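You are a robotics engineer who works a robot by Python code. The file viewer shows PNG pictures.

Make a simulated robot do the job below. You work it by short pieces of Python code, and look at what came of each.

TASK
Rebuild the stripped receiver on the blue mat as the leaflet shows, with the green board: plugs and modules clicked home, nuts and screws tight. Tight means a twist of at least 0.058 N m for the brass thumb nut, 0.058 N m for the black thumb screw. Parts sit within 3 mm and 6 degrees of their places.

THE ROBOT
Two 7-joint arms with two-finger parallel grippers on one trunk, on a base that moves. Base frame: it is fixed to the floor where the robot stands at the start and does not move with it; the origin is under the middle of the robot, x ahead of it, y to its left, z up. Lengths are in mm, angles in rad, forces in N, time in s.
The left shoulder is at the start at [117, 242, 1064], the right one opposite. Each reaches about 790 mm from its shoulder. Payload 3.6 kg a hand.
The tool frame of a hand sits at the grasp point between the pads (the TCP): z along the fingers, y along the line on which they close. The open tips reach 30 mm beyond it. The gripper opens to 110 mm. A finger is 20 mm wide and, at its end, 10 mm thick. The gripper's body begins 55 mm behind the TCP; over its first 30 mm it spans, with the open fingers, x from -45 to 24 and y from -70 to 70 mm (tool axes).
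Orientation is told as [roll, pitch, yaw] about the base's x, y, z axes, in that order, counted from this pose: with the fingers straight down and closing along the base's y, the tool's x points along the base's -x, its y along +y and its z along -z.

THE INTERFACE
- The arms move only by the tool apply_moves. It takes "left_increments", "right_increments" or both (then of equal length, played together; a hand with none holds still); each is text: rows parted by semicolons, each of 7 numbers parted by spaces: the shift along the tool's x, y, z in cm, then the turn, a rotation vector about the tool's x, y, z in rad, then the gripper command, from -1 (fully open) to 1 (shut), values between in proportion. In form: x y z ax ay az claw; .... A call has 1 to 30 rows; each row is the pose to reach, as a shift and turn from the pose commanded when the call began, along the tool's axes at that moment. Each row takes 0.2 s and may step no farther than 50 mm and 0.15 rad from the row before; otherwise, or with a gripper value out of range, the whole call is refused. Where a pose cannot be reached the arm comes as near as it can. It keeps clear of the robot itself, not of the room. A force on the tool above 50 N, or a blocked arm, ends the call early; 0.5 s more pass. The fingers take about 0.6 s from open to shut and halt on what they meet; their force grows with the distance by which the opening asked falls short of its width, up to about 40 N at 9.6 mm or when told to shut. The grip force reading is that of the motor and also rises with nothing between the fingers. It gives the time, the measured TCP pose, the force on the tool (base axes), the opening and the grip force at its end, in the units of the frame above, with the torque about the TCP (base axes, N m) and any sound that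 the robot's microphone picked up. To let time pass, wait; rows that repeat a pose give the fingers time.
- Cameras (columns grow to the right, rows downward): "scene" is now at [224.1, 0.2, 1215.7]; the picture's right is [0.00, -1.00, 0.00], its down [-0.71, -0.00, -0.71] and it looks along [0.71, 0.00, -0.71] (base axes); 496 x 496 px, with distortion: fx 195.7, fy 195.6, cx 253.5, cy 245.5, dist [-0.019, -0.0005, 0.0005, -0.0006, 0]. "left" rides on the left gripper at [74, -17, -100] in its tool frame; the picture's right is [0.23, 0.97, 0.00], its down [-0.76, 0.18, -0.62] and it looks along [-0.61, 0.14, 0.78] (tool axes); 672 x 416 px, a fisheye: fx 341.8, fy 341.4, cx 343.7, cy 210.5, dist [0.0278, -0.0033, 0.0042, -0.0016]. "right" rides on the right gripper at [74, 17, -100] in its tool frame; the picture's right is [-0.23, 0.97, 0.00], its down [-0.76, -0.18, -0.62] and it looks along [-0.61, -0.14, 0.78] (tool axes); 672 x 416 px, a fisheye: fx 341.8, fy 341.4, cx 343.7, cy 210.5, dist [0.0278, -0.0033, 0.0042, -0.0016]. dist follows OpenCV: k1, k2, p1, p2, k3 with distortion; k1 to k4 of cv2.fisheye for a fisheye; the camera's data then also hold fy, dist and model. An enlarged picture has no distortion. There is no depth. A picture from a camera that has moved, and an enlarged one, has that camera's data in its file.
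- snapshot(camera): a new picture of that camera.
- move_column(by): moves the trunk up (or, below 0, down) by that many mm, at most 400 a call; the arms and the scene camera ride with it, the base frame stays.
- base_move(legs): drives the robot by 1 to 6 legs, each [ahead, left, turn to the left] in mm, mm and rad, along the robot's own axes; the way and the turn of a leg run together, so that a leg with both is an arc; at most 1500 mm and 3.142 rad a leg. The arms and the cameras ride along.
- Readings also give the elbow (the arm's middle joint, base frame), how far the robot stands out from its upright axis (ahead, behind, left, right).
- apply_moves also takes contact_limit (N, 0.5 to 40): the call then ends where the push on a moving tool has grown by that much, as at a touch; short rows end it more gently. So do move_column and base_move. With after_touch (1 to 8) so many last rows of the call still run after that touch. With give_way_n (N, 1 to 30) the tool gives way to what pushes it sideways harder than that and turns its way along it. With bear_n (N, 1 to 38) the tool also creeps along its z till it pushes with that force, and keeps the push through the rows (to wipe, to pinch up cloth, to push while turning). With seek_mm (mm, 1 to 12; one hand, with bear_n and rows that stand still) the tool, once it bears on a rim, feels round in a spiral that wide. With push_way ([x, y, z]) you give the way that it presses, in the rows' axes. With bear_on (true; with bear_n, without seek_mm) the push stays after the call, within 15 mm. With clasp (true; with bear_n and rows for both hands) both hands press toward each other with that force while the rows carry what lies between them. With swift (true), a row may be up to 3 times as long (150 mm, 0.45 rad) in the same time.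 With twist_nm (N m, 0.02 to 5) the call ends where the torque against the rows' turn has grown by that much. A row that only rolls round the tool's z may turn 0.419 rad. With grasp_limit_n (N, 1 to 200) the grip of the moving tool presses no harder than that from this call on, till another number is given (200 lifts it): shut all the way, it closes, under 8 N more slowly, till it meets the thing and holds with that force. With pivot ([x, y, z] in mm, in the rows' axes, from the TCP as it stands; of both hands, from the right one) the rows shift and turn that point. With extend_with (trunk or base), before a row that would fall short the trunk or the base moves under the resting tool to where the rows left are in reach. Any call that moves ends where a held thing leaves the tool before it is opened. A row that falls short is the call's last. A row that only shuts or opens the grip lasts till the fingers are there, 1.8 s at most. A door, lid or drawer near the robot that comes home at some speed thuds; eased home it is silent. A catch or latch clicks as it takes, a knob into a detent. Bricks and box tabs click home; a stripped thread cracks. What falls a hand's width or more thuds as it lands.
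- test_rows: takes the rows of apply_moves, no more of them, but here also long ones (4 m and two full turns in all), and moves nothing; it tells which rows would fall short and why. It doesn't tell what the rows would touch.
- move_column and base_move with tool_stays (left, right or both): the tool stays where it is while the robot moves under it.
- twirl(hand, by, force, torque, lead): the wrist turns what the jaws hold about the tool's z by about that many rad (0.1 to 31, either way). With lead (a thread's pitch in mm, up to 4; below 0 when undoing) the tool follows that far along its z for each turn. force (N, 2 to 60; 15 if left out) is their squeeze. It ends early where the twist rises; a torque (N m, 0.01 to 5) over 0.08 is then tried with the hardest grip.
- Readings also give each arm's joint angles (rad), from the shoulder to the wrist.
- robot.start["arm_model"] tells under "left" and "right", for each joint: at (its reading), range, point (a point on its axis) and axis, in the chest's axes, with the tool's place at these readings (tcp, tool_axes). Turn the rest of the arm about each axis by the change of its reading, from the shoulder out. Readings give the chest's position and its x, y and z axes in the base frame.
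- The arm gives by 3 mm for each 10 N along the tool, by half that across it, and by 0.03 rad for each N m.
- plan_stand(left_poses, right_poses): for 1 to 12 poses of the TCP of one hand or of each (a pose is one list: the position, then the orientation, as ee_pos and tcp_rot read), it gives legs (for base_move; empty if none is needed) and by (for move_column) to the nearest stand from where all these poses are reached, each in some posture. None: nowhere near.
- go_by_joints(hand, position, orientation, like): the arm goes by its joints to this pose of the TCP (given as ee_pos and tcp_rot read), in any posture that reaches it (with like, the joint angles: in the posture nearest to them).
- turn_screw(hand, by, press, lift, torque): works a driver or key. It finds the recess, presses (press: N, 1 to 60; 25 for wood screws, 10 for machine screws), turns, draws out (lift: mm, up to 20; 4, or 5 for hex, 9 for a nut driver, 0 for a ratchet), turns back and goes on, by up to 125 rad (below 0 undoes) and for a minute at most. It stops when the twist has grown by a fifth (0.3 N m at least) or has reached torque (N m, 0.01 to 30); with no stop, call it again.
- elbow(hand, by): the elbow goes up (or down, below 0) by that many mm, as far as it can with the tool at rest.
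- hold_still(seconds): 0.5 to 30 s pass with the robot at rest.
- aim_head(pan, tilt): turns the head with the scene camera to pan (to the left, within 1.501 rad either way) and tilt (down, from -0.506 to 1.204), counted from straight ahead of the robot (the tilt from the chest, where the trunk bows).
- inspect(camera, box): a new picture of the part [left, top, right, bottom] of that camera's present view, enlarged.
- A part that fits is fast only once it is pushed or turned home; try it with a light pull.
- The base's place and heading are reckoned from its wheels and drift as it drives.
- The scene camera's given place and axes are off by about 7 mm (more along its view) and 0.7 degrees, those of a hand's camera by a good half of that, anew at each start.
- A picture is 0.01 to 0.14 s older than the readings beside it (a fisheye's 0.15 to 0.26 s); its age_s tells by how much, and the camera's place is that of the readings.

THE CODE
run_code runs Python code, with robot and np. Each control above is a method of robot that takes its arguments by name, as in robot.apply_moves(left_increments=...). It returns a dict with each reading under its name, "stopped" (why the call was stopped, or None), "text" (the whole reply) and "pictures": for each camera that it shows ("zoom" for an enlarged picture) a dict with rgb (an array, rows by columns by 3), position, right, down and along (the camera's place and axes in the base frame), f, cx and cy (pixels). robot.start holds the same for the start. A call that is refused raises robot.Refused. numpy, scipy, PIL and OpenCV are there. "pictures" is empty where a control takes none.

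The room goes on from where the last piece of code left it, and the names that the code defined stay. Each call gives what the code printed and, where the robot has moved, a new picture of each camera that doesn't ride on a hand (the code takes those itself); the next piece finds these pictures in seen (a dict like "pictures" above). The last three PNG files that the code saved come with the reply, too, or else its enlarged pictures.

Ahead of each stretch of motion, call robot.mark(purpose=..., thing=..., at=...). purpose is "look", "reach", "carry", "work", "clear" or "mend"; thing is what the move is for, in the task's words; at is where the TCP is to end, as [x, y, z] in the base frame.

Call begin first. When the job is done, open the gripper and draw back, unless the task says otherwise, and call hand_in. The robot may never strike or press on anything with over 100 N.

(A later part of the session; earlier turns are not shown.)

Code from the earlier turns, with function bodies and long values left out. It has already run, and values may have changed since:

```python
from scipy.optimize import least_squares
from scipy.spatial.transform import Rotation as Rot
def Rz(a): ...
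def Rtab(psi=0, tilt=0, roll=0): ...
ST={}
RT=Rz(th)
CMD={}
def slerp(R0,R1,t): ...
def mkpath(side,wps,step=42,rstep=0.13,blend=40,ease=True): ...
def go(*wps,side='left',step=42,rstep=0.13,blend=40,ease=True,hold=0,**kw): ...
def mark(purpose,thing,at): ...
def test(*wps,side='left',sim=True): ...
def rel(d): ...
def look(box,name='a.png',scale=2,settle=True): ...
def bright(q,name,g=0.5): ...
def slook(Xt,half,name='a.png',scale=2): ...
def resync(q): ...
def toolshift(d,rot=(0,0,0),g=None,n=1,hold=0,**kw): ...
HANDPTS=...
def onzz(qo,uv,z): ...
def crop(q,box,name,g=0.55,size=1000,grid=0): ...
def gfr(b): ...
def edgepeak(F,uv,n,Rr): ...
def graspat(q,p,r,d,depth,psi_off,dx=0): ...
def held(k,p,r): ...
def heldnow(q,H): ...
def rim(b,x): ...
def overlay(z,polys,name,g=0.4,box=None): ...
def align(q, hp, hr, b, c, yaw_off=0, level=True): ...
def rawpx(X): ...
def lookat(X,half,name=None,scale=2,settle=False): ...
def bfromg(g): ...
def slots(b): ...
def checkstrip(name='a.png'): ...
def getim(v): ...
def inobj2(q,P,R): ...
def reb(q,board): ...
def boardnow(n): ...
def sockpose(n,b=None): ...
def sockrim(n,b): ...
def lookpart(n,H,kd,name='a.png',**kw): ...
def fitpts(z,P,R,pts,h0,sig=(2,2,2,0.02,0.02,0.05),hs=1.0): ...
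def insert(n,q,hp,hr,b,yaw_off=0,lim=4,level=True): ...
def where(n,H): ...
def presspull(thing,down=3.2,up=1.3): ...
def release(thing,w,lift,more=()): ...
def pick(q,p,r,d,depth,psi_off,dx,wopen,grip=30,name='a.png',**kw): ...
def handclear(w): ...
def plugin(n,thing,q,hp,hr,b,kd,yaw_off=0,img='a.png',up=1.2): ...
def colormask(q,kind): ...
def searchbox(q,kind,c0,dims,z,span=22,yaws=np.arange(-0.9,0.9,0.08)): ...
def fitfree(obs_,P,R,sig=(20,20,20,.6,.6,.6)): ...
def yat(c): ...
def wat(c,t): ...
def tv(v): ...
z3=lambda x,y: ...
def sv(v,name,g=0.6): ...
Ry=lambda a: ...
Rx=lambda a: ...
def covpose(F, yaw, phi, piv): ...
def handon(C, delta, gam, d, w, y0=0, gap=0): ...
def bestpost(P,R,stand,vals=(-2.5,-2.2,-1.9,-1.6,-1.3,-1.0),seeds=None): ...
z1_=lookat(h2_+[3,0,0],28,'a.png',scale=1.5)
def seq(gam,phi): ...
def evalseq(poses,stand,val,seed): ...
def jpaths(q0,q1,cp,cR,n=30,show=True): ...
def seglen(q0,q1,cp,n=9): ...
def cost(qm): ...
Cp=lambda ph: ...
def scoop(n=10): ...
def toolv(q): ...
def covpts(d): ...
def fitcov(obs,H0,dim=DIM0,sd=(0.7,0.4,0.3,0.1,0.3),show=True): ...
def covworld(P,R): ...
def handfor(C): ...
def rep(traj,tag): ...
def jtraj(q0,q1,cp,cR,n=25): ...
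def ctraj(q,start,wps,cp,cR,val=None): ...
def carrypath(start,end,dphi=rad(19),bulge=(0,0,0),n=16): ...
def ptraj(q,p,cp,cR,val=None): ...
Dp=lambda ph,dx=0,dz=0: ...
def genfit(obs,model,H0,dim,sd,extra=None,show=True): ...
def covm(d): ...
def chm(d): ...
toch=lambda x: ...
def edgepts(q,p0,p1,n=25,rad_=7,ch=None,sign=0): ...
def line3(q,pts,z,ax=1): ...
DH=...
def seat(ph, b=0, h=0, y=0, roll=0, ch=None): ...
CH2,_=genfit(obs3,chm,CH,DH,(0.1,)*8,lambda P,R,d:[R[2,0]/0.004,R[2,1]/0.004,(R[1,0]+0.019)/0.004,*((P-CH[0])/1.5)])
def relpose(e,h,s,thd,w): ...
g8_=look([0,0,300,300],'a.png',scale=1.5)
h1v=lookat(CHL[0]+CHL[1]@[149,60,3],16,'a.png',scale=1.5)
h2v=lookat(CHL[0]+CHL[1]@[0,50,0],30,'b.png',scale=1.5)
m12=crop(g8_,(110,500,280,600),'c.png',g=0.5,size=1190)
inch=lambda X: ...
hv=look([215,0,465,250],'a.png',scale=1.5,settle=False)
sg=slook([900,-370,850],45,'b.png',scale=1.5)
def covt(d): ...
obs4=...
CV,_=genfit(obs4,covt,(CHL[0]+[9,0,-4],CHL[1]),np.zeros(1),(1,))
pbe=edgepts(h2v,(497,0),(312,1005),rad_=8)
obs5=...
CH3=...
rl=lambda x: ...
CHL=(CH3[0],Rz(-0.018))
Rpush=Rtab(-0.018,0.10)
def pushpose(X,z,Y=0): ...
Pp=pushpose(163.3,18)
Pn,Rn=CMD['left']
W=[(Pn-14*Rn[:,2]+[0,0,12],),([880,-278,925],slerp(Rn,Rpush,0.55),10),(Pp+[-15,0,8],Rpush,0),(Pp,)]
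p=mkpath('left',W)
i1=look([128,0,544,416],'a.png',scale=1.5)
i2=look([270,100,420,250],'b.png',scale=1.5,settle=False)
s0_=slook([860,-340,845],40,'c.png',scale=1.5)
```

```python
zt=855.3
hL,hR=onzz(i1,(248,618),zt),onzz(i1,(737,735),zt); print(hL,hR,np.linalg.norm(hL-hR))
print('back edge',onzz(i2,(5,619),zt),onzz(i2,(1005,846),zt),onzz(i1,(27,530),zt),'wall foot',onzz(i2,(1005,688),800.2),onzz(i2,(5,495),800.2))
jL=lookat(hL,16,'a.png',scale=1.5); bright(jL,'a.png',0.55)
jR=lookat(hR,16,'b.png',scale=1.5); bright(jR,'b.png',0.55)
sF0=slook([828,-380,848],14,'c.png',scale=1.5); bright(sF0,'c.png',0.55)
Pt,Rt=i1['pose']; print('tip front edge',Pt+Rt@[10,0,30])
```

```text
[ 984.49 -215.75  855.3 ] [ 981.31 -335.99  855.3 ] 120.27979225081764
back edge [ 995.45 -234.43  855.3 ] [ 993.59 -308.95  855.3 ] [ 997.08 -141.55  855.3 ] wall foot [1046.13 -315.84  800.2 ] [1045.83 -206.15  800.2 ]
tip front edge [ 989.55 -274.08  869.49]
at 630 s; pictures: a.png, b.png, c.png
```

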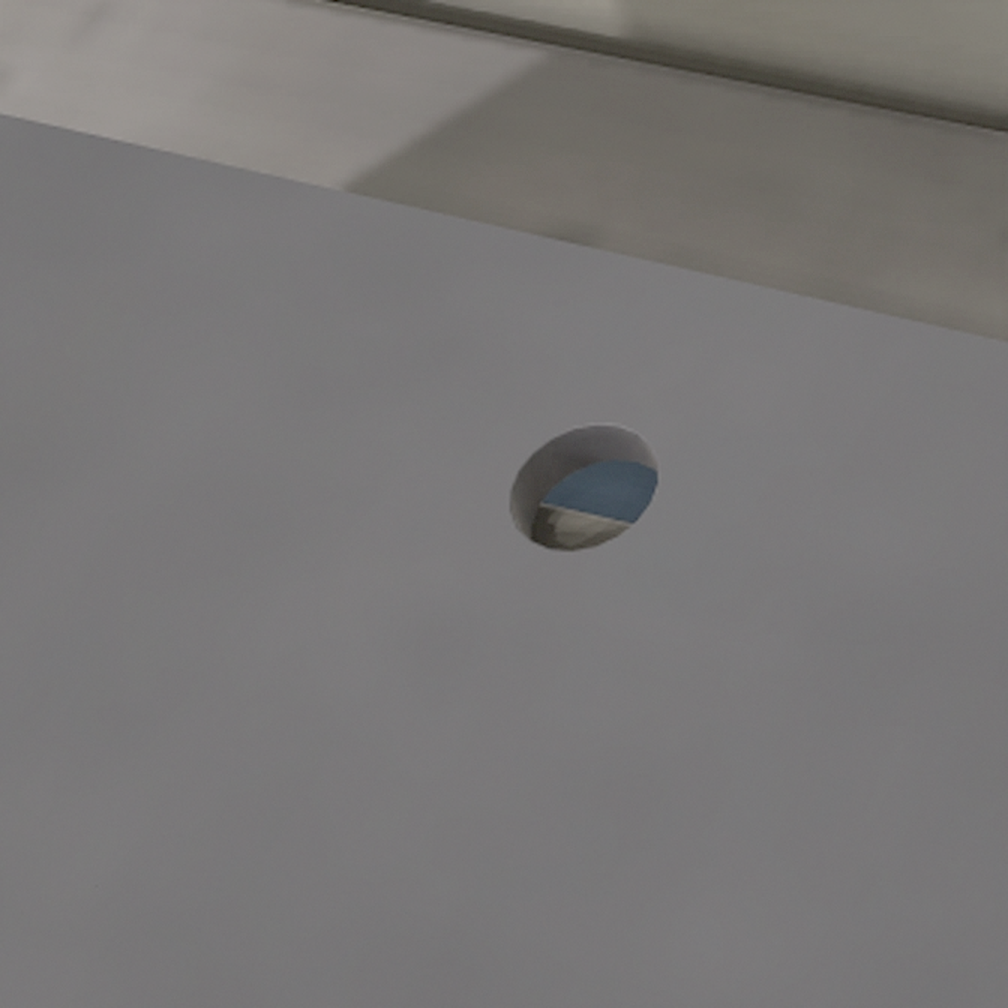

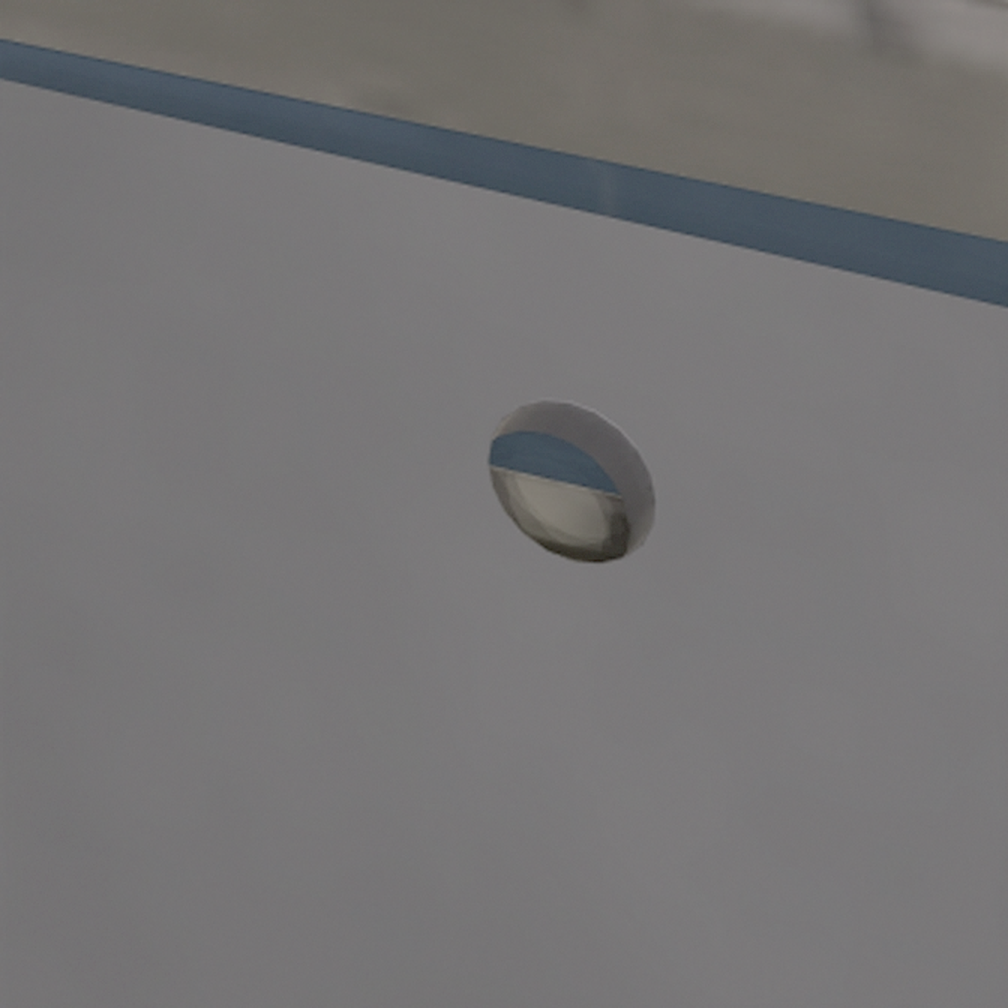

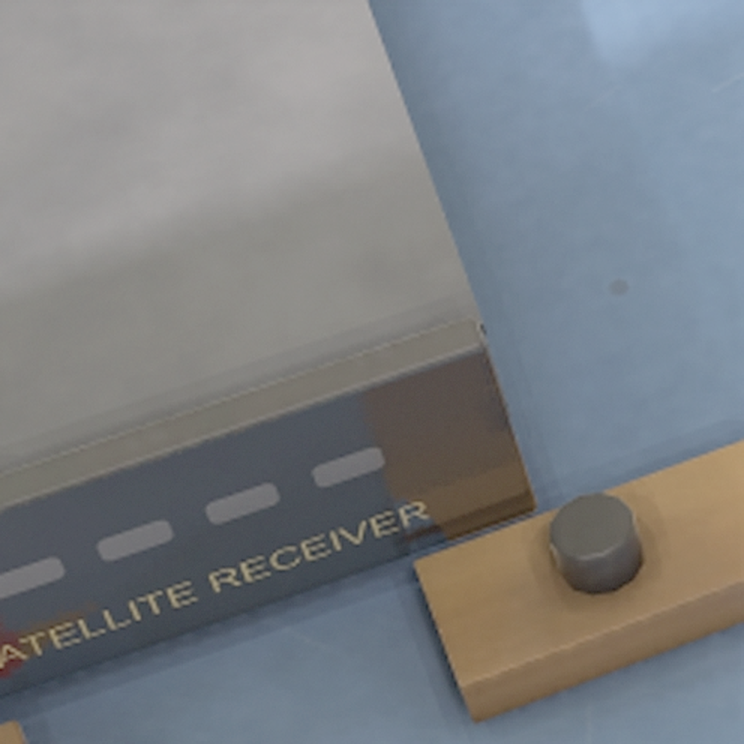

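```python
wl,wr=onzz(jL,(587,513),851.3),onzz(jR,(555,480),851.3); print('wall outer edge',wl,wr,'holes',onzz(jL,(584,487),zt),onzz(jR,(572,481),zt))
resync(i1)
mark('mend','cover',rel([-6,-1.5,-15]))
r=go((rel([2.3,-1.7,-9]),),(rel([2.3,-1.7,-17]),),step=2.5,contact_limit=4,blend=1)
r=toolshift([0,0,0],n=1,hold=4,bear_n=22)
i3=look([128,0,544,416],'a.png',scale=1.5); bright(i3,'a.png',0.55); print(RT.T@np.array(ST['left_mean force']),RT.T@np.array(ST['left_torque']))
sF1=slook([828,-380,848],14,'c.png',scale=1.5); bright(sF1,'c.png',0.55)
jR1=lookat(hR,16,'b.png',scale=1.5); bright(jR1,'b.png',0.55)
```

```text
wall outer edge [ 985.52 -214.08  851.3 ] [ 983.51 -336.71  851.3 ] holes [ 984.49 -215.49  855.3 ] [ 981.5  -335.97  855.3 ]
t 631.9 stop: stopped in row 8 (left hand): the force on the tool changed by as much as was asked; the commanded pose now lies on the row's line, as far along as the tool got | P [998.6, -276.1, 887.7] rpy [0.002, -0.104, -0.015] F [0.5, 0.1, 1.0] M [0.0, 0.03, -0.01] w 0.0 gf 31.4
   q [1.06, 1.59, -1.74, 1.18, 2.1, -0.94, 0.95] elbow [ 778. -156. 1251.] cmd [ 998.6 -276.1  887.7]
   > stopped in row 8 (left hand): the force on the tool changed by as much as was asked; the commanded pose now lies on the row's line, as far along as the tool got
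t 633.1 stop: None | P [999.3, -277.3, 885.6] rpy [-0.001, -0.102, -0.009] F [-2.6, 2.6, 22.0] M [0.02, 0.24, -0.04] w 0.0 gf 30.8
   q [1.05, 1.58, -1.75, 1.15, 2.12, -0.93, 0.92] elbow [ 781. -160. 1248.] cmd [ 999.3 -277.3  885.6]
[-3.24  0.66 21.82] [ 0.04  0.27 -0.08]
at 634 s; pictures: scene, a.png, c.png, b.png
```

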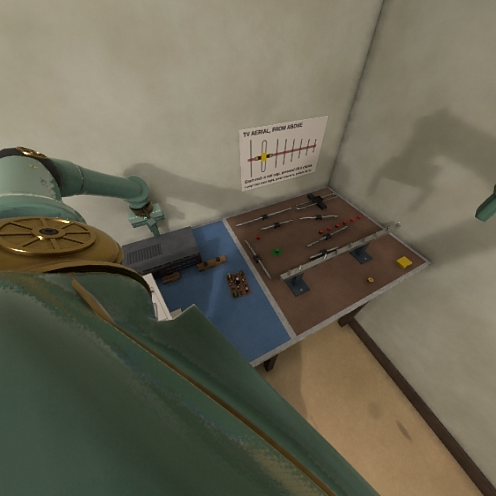

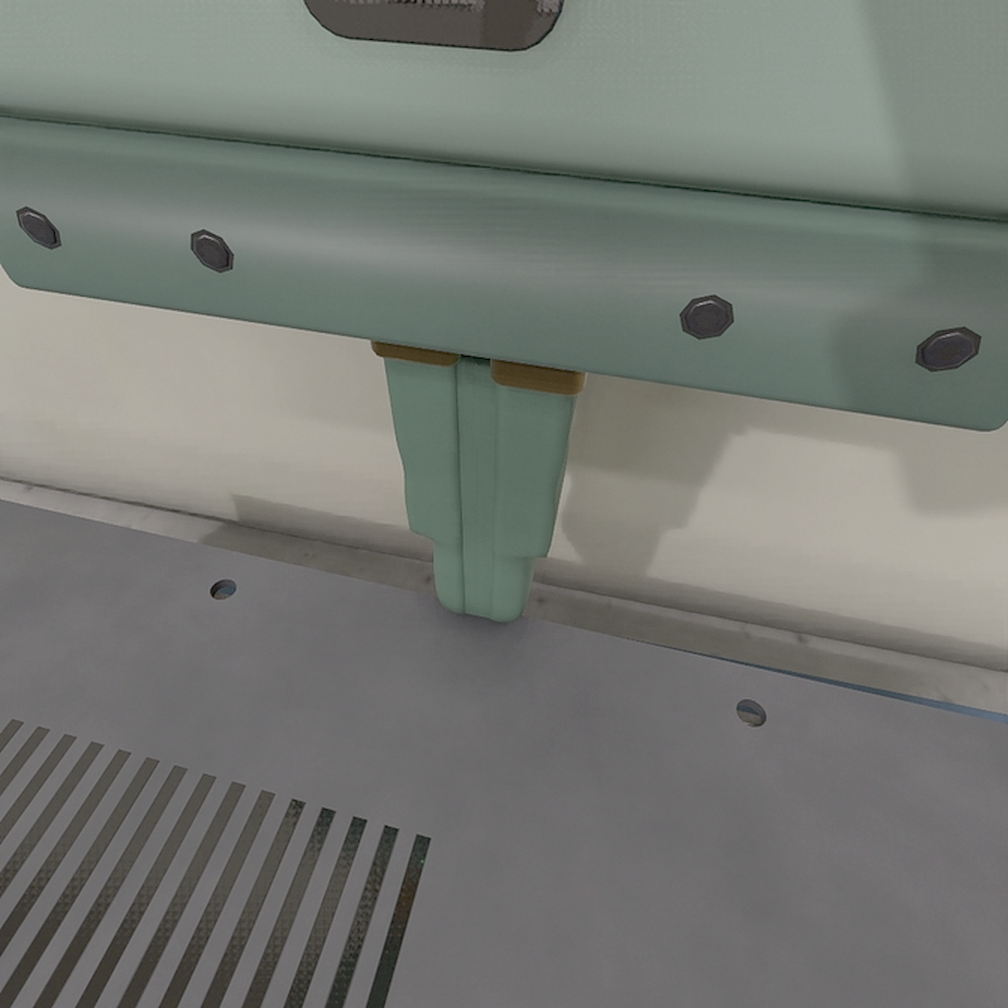

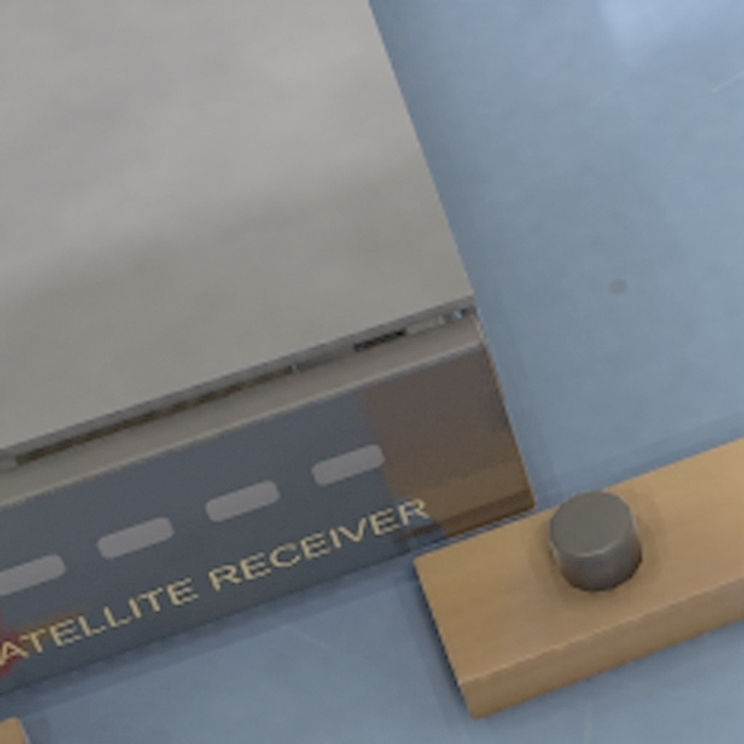

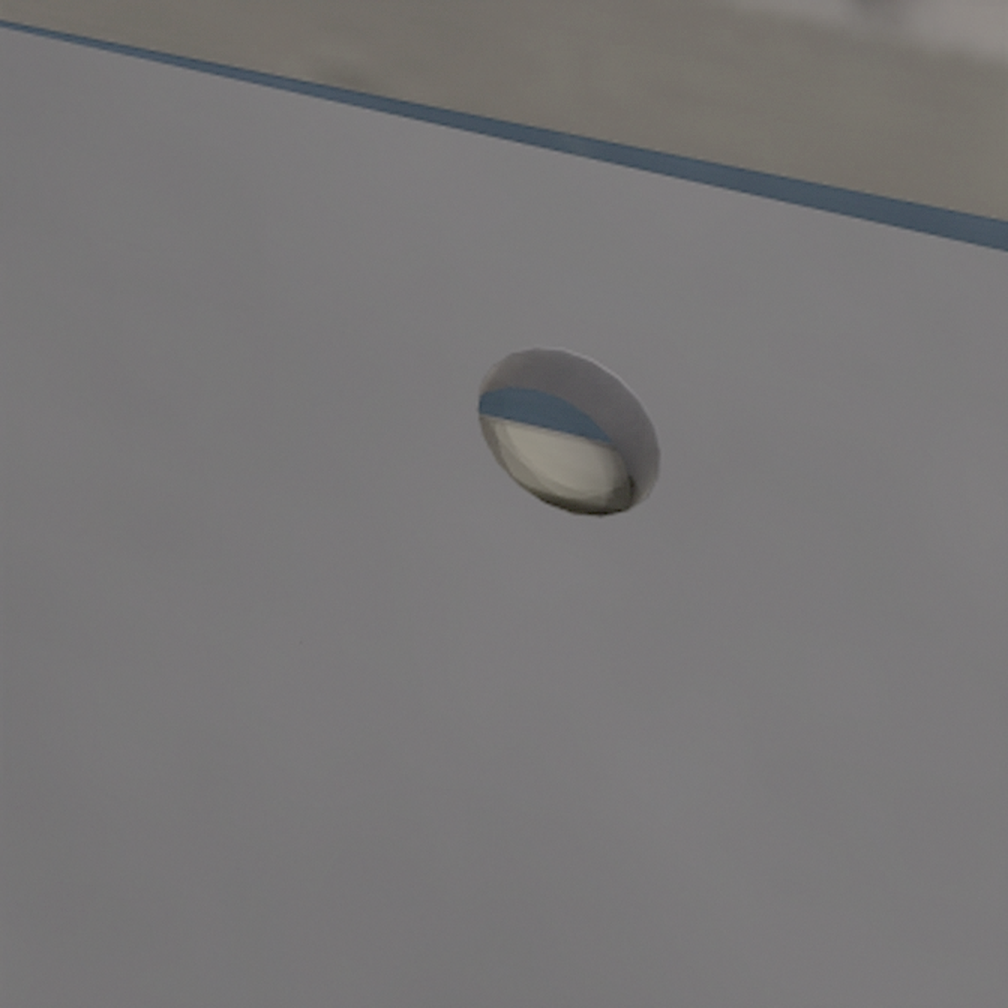

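```python
R_=CMD['left'][1]
r=toolshift(R_.T@np.array([-6.5,0.1,0]),n=6,hold=1,bear_n=22)
i4=look([128,0,544,416],'a.png',scale=1.5); print(RT.T@np.array(ST['left_mean force']),RT.T@np.array(ST['left_torque']),i4['pose'][0]-i3['pose'][0])
sF2=slook([828,-380,848],14,'c.png',scale=1.5); bright(sF2,'c.png',0.55)
jR2=lookat(hR+[-6,0,0],16,'b.png',scale=1.5); bright(jR2,'b.png',0.55)
jL2=lookat(hL+[-6,0,0],16,'a.png',scale=1.5); bright(jL2,'a.png',0.55)
```

```text
t 635.4 stop: None | P [994.3, -275.6, 886.1] rpy [-0.003, -0.116, -0.008] F [7.8, 1.1, 22.0] M [0.04, -0.08, -0.04] w 0.0 gf 31.1
   q [1.05, 1.59, -1.74, 1.19, 2.08, -0.91, 0.96] elbow [ 783. -157. 1254.] cmd [ 994.3 -275.6  886.1]
[ 5.75  0.82 23.48] [ 0.06 -0.06 -0.02] [-3.26 -0.66  0.55]
at 636 s; pictures: scene, c.png, b.png, a.png
```

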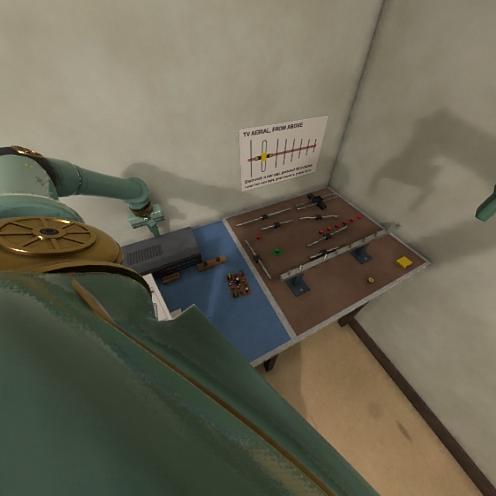

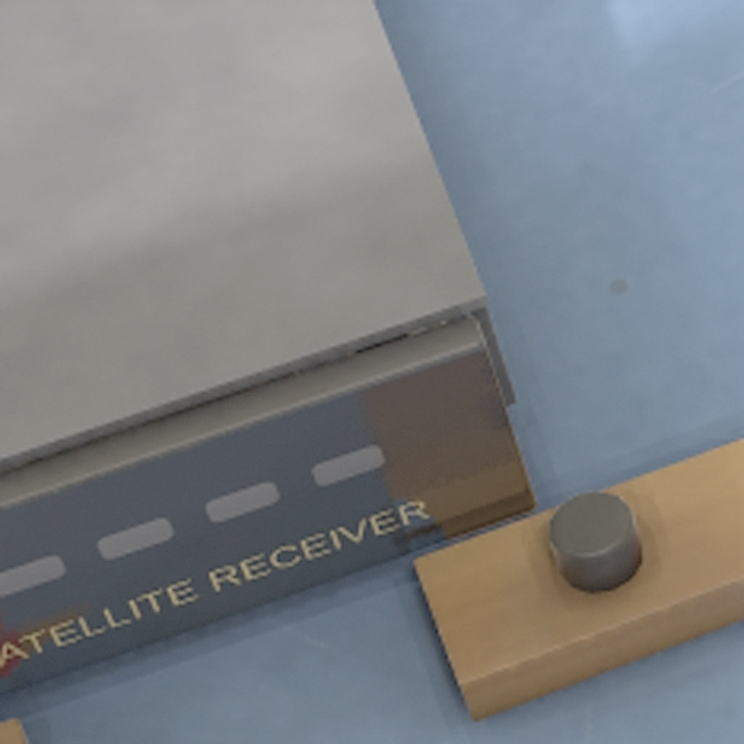

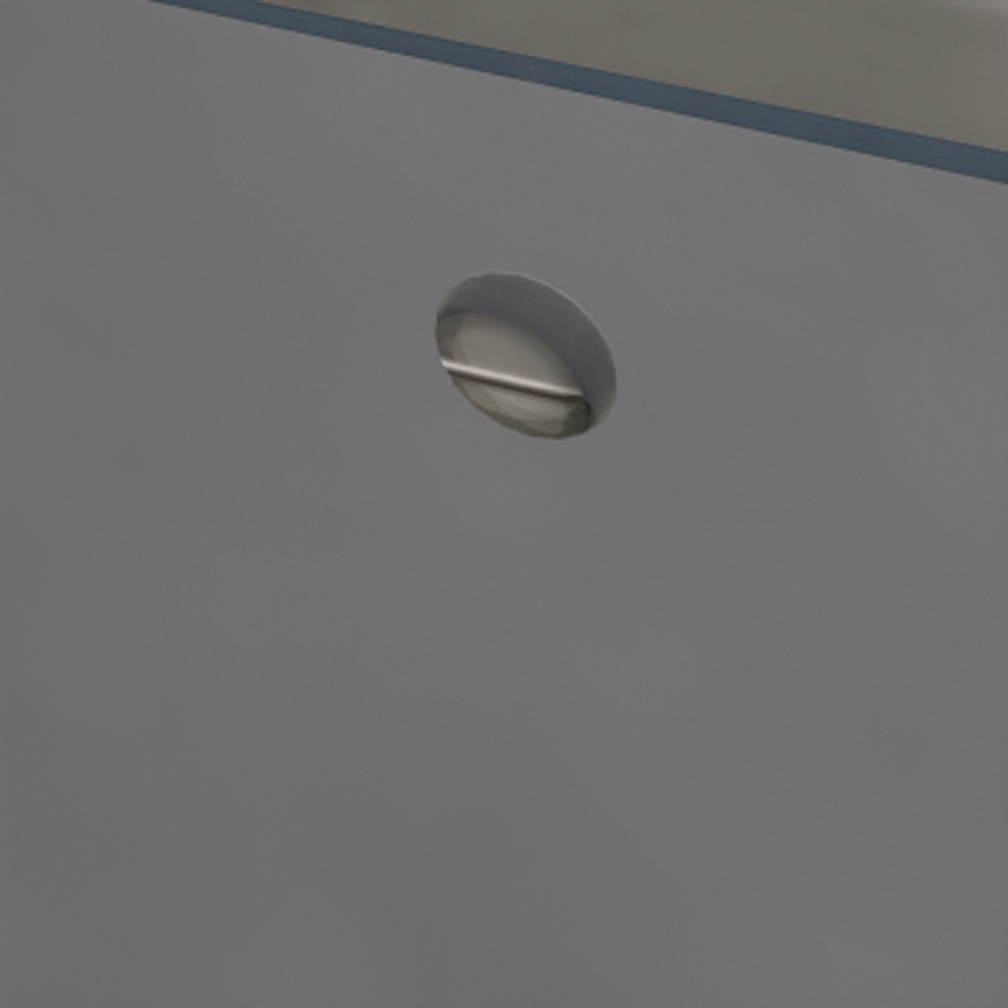

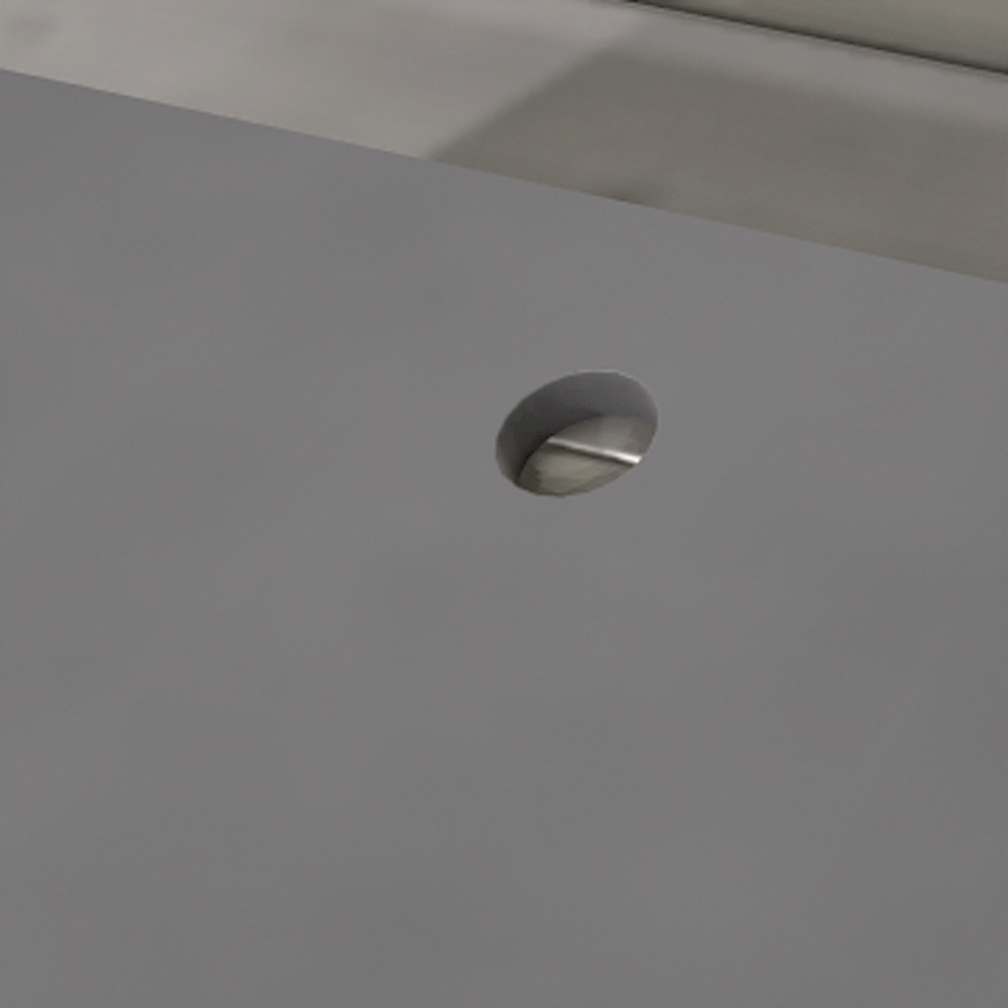

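```python
zt=854.5
cL,cR2_=onzz(jL2,(577,433),zt),onzz(jR2,(526,355),zt); sL,sR=onzz(jL2,(595,455),zt-3),onzz(jR2,(512,385),zt-3)
print('holes',cL,cR2_,np.linalg.norm(cL-cR2_),'yaw',np.arctan2(-(cL-cR2_)[0],(cL-cR2_)[1]),'seam',sL,sR,'yaw',np.arctan2(-(sL-sR)[0],(sL-sR)[1]))
print('hole behind seam',cL[0]-sL[0],cR2_[0]-sR[0])
s2_=slook([828,-300,848],34,'a.png',scale=1.7); bright(s2_,'a.png',0.55)
i5=look([0,0,416,416],'b.png',scale=1.5,settle=False); bright(i5,'b.png',0.55)
```

```text
holes [ 981.69 -215.53  854.5 ] [ 980.01 -337.52  854.5 ] 122.0055265079641 yaw -0.013776951590450549 seam [ 982.69 -214.91  851.5 ] [ 980.49 -338.05  851.5 ] yaw -0.017853073968137
hole behind seam -1.0010511861188434 -0.48320684734221686
at 636 s; pictures: a.png, b.png
```

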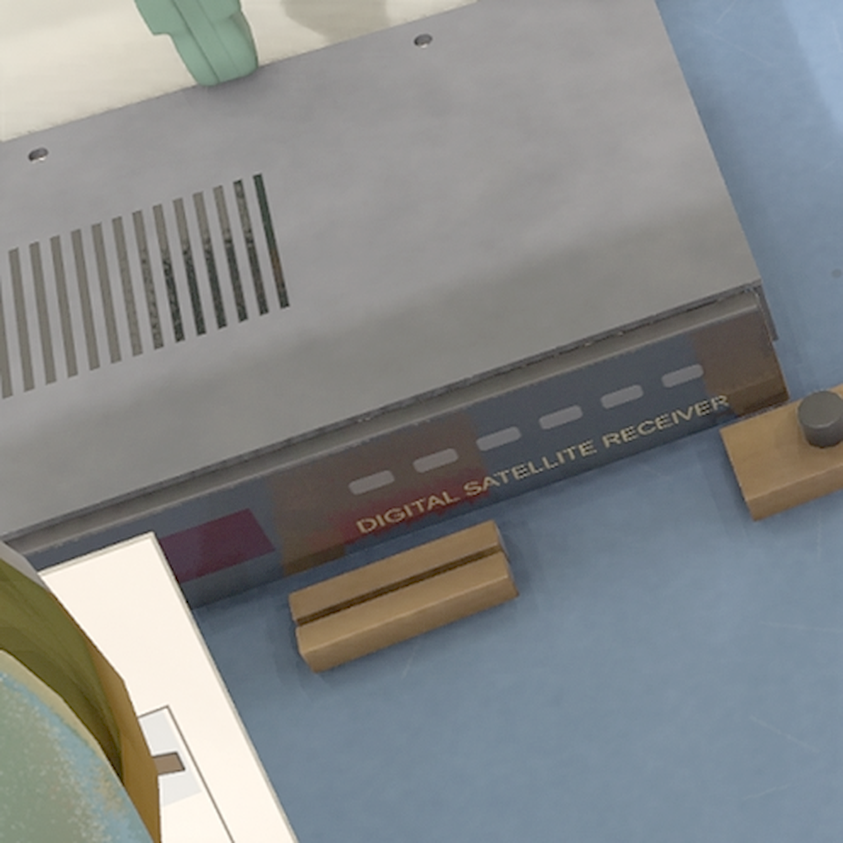

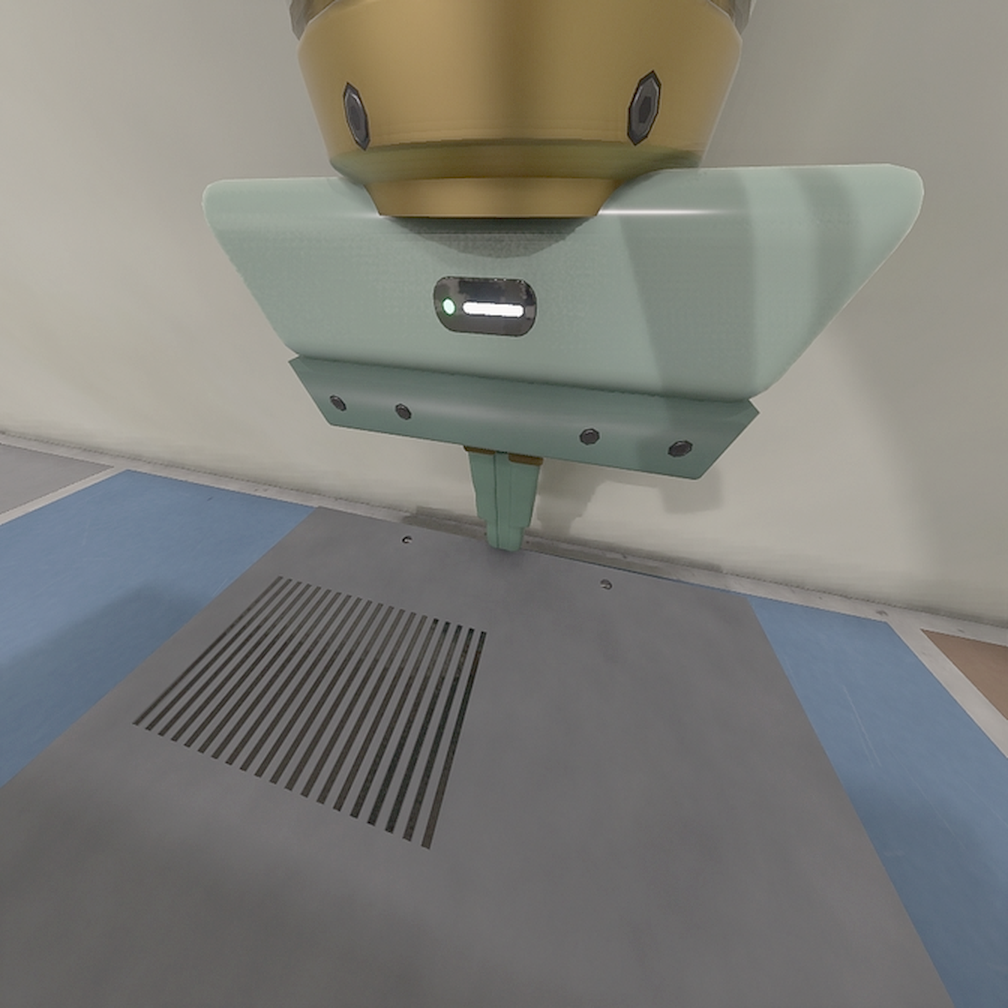

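```python
R_=CMD['left'][1]
r=toolshift(R_.T@np.array([-4.0,0.1,0]),n=4,hold=1,bear_n=22)
i6=look([128,0,544,416],'a.png',scale=1.5); print(RT.T@np.array(ST['left_mean force']),RT.T@np.array(ST['left_torque']),i6['pose'][0]-i4['pose'][0])
sF3=slook([828,-380,848],14,'c.png',scale=1.5); bright(sF3,'c.png',0.55)
jR3=lookat(hR+[-4,0,0],16,'b.png',scale=1.5); bright(jR3,'b.png',0.55)
jL3=lookat(hL+[-4,0,0],16,'a.png',scale=1.5); bright(jL3,'a.png',0.55)
```

```text
t 637.1 stop: None | P [993.4, -276.1, 886.0] rpy [-0.006, -0.116, -0.006] F [8.8, 0.3, 22.5] M [0.03, -0.14, -0.01] w 0.0 gf 31.5
   q [1.05, 1.61, -1.74, 1.21, 2.07, -0.9, 0.97] elbow [ 777. -155. 1252.] cmd [ 993.4 -276.1  886. ]
[ 8.59  0.54 22.55] [ 0.02 -0.09 -0.02] [-1.17  0.82 -1.  ]
at 638 s; pictures: scene, c.png, b.png, a.png
```

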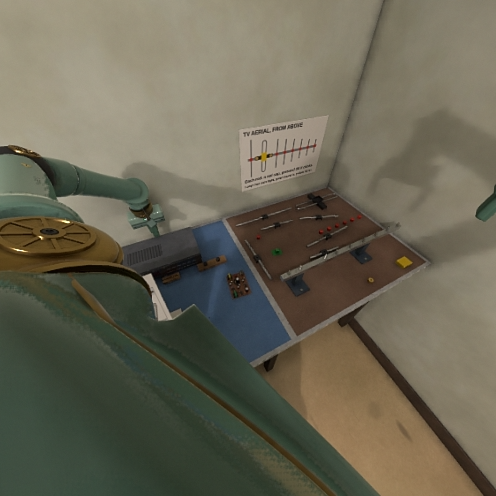

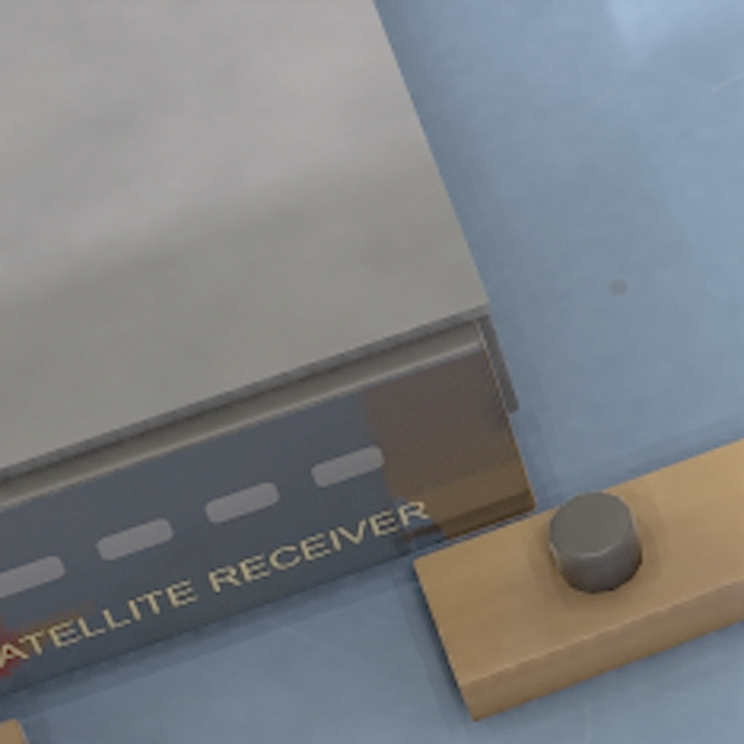

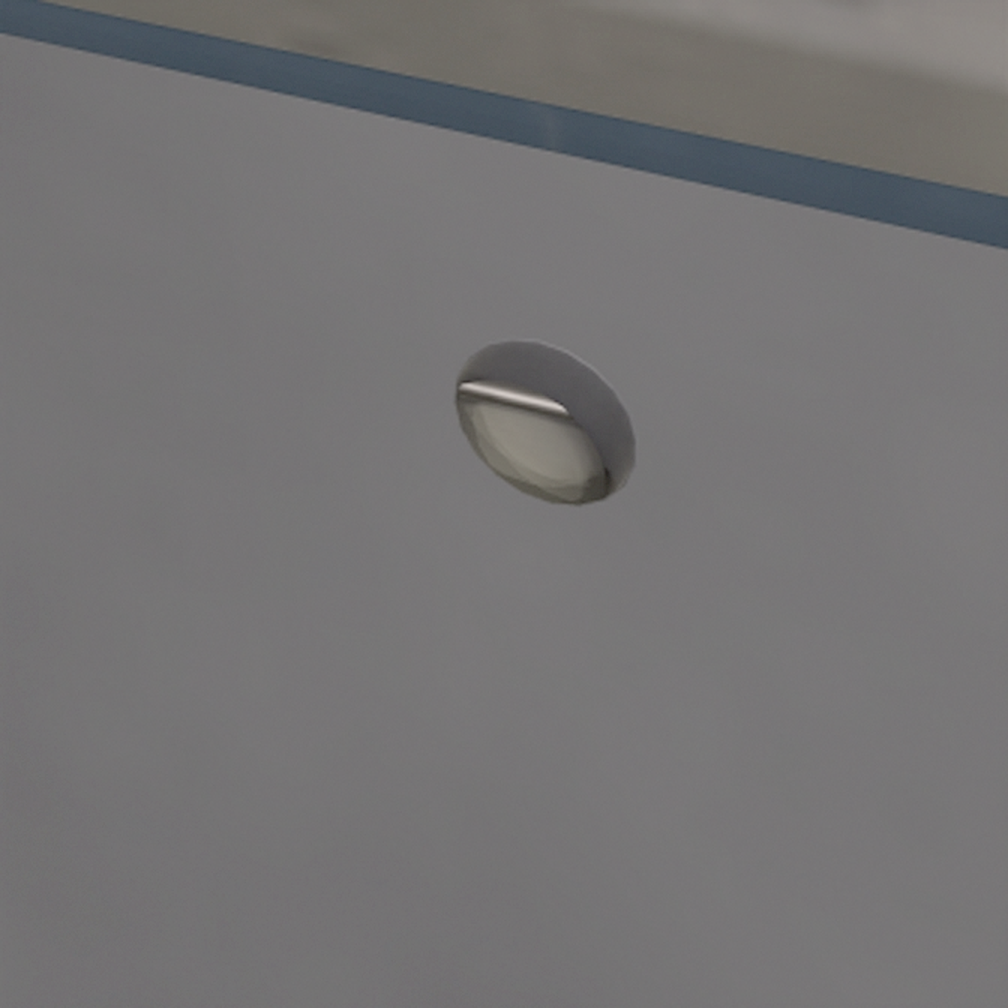

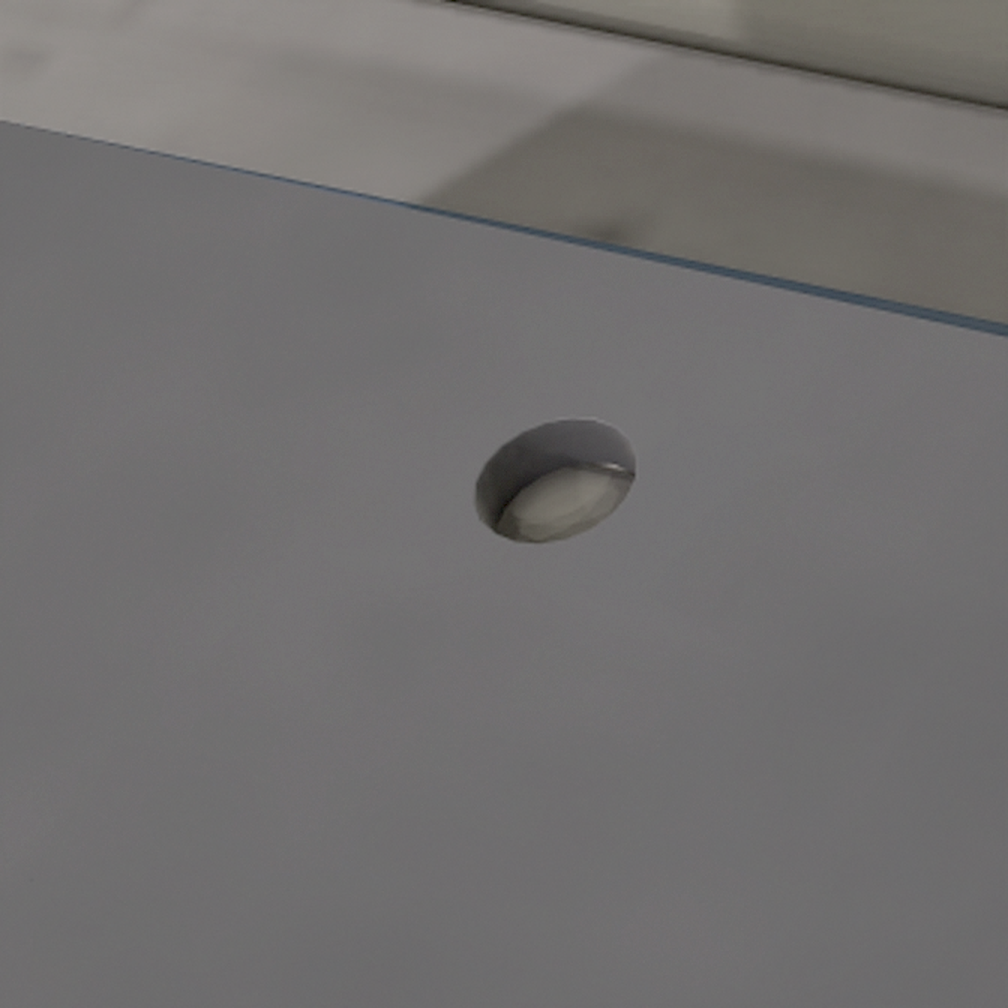

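```python
def holeoff(v,top,seam):
    a=onzz(v,top,855.5); b=onzz(v,seam,852.5); return a,b[0]-a[0]
print(holeoff(jL3,(555,481),(615,466)),holeoff(jR3,(545,422),(515,402)))
R_=CMD['left'][1]
r=toolshift(R_.T@np.array([-3.5,0.1,0]),n=4,hold=1,bear_n=12)
i7=look([128,0,544,416],'a.png',scale=1.5); print(RT.T@np.array(ST['left_mean force']),RT.T@np.array(ST['left_torque']),i7['pose'][0]-i6['pose'][0])
sF4=slook([828,-380,848],14,'c.png',scale=1.5); bright(sF4,'c.png',0.55)
jR4=lookat(hR+[-7,0,0],12,'b.png',scale=1.5); bright(jR4,'b.png',0.55)
jL4=lookat(hL+[-7,0,0],12,'a.png',scale=1.5); bright(jL4,'a.png',0.55)
```

```text
(array([ 979.88, -216.03,  855.5 ]), np.float64(3.095606161863202)) (array([ 978.31, -335.99,  855.5 ]), np.float64(2.3454413964690275))
t 638.8 stop: None | P [986.3, -276.5, 887.0] rpy [-0.005, -0.113, -0.009] F [5.1, 0.8, 13.7] M [0.06, -0.07, -0.02] w 0.0 gf 31.6
   q [1.04, 1.62, -1.74, 1.25, 2.05, -0.9, 0.99] elbow [ 779. -153. 1258.] cmd [ 986.3 -276.5  887. ]
[ 4.48  1.01 13.88] [-0.01 -0.08 -0.02] [-6.62 -0.6  -0.35]
at 639 s; pictures: scene, c.png, b.png, a.png
```

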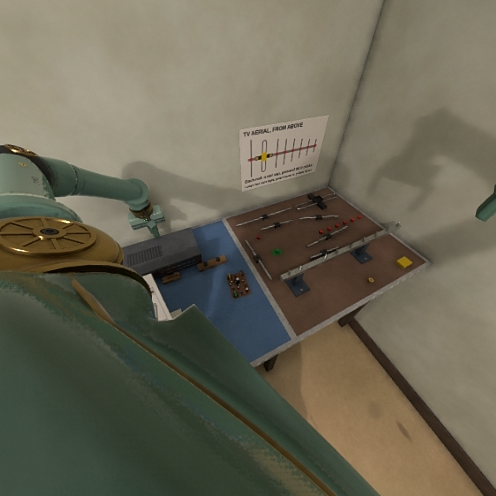

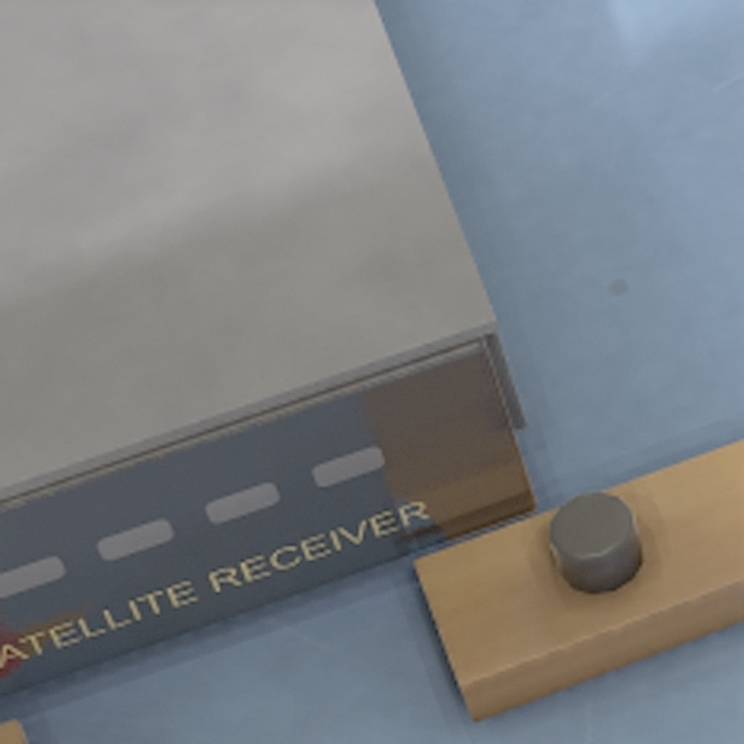

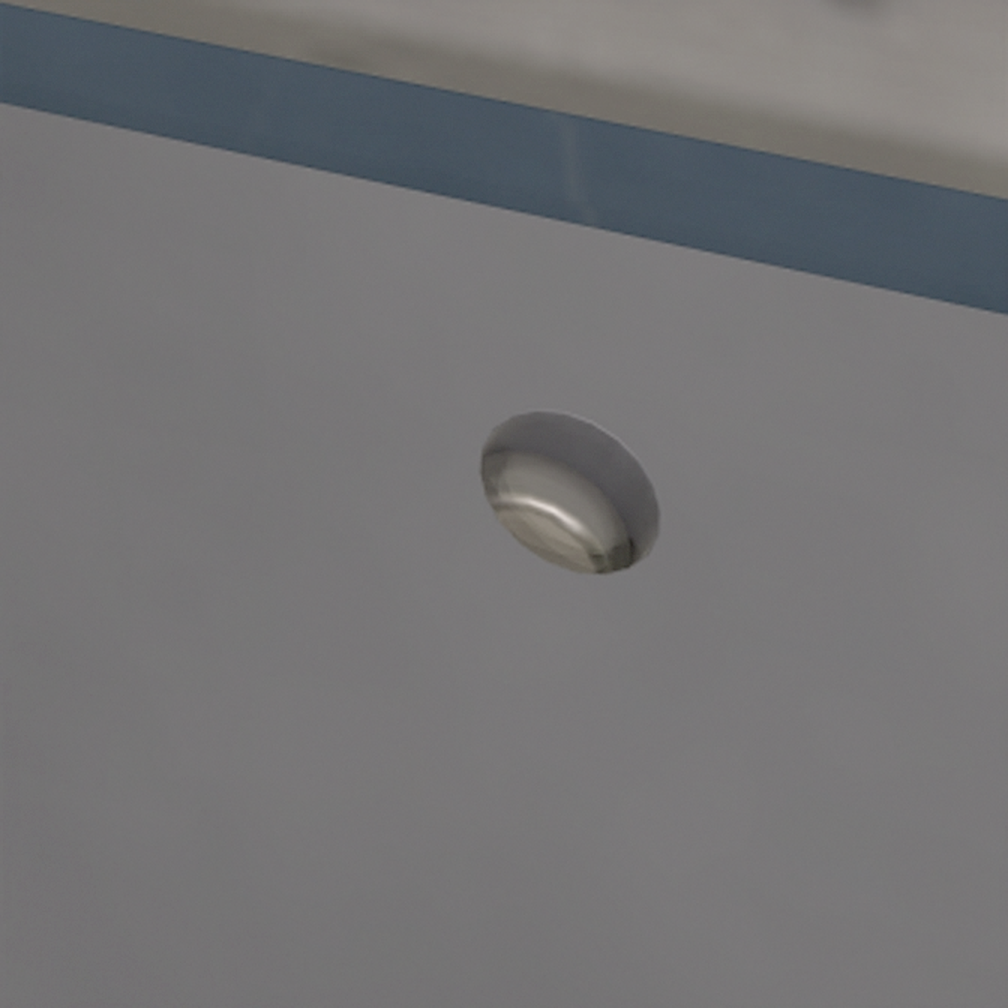

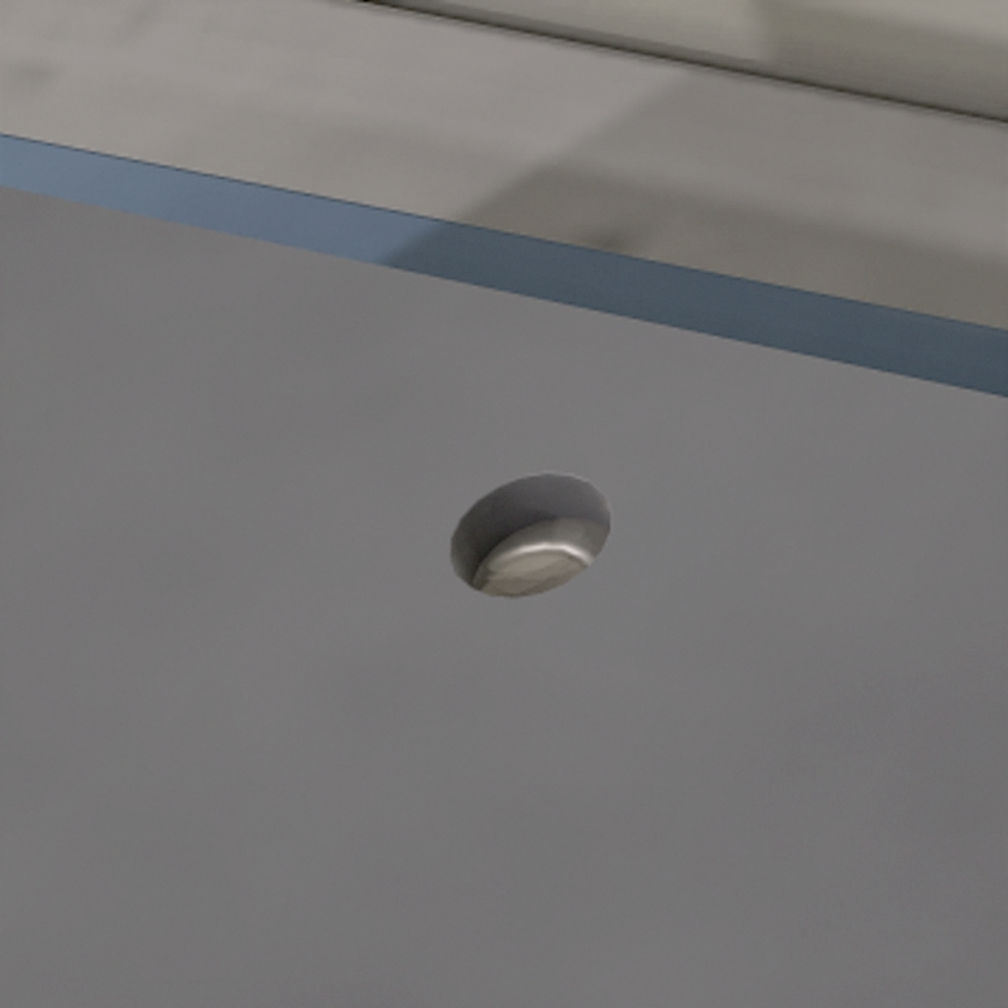

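```python
def circ(v,pts,z,r=None):
    X=np.array([onzz(v,p,z)[:2] for p in pts]); 
    s=least_squares(lambda x:np.linalg.norm(X-x[:2],axis=1)-(x[2] if r is None else r),np.r_[X.mean(0)-[1.5 if r else 0,0],2.5]); return s.x[:2],(s.x[2] if r is None else r),np.std(s.fun)
print('tab hole dia (old view)',circ(z1_,[(257,530),(225,512),(185,523),(140,555),(128,585),(160,610),(215,590),(245,562)],853))
print('tab highlight',[np.linalg.norm(onzz(z1_,p,853)[:2]-circ(z1_,[(257,530),(225,512),(185,523),(140,555),(128,585),(160,610),(215,590),(245,562)],853)[0]).round(2) for p in [(183,526),(160,537),(140,557)]])
mR=crop(jR4,(460,390,680,600),'b.png',g=0.5,size=990); mL=crop(jL4,(430,440,640,630),'a.png',g=0.5,size=945)
```

```text
tab hole dia (old view) (array([ 975.46, -216.59]), np.float64(2.586076574402154), np.float64(0.14898485291716526))
tab highlight [np.float64(2.56), np.float64(2.82), np.float64(2.71)]
b.png origin (460, 390) scale 4.5
a.png origin (430, 440) scale 4.5
at 639 s; pictures: b.png, a.png
```

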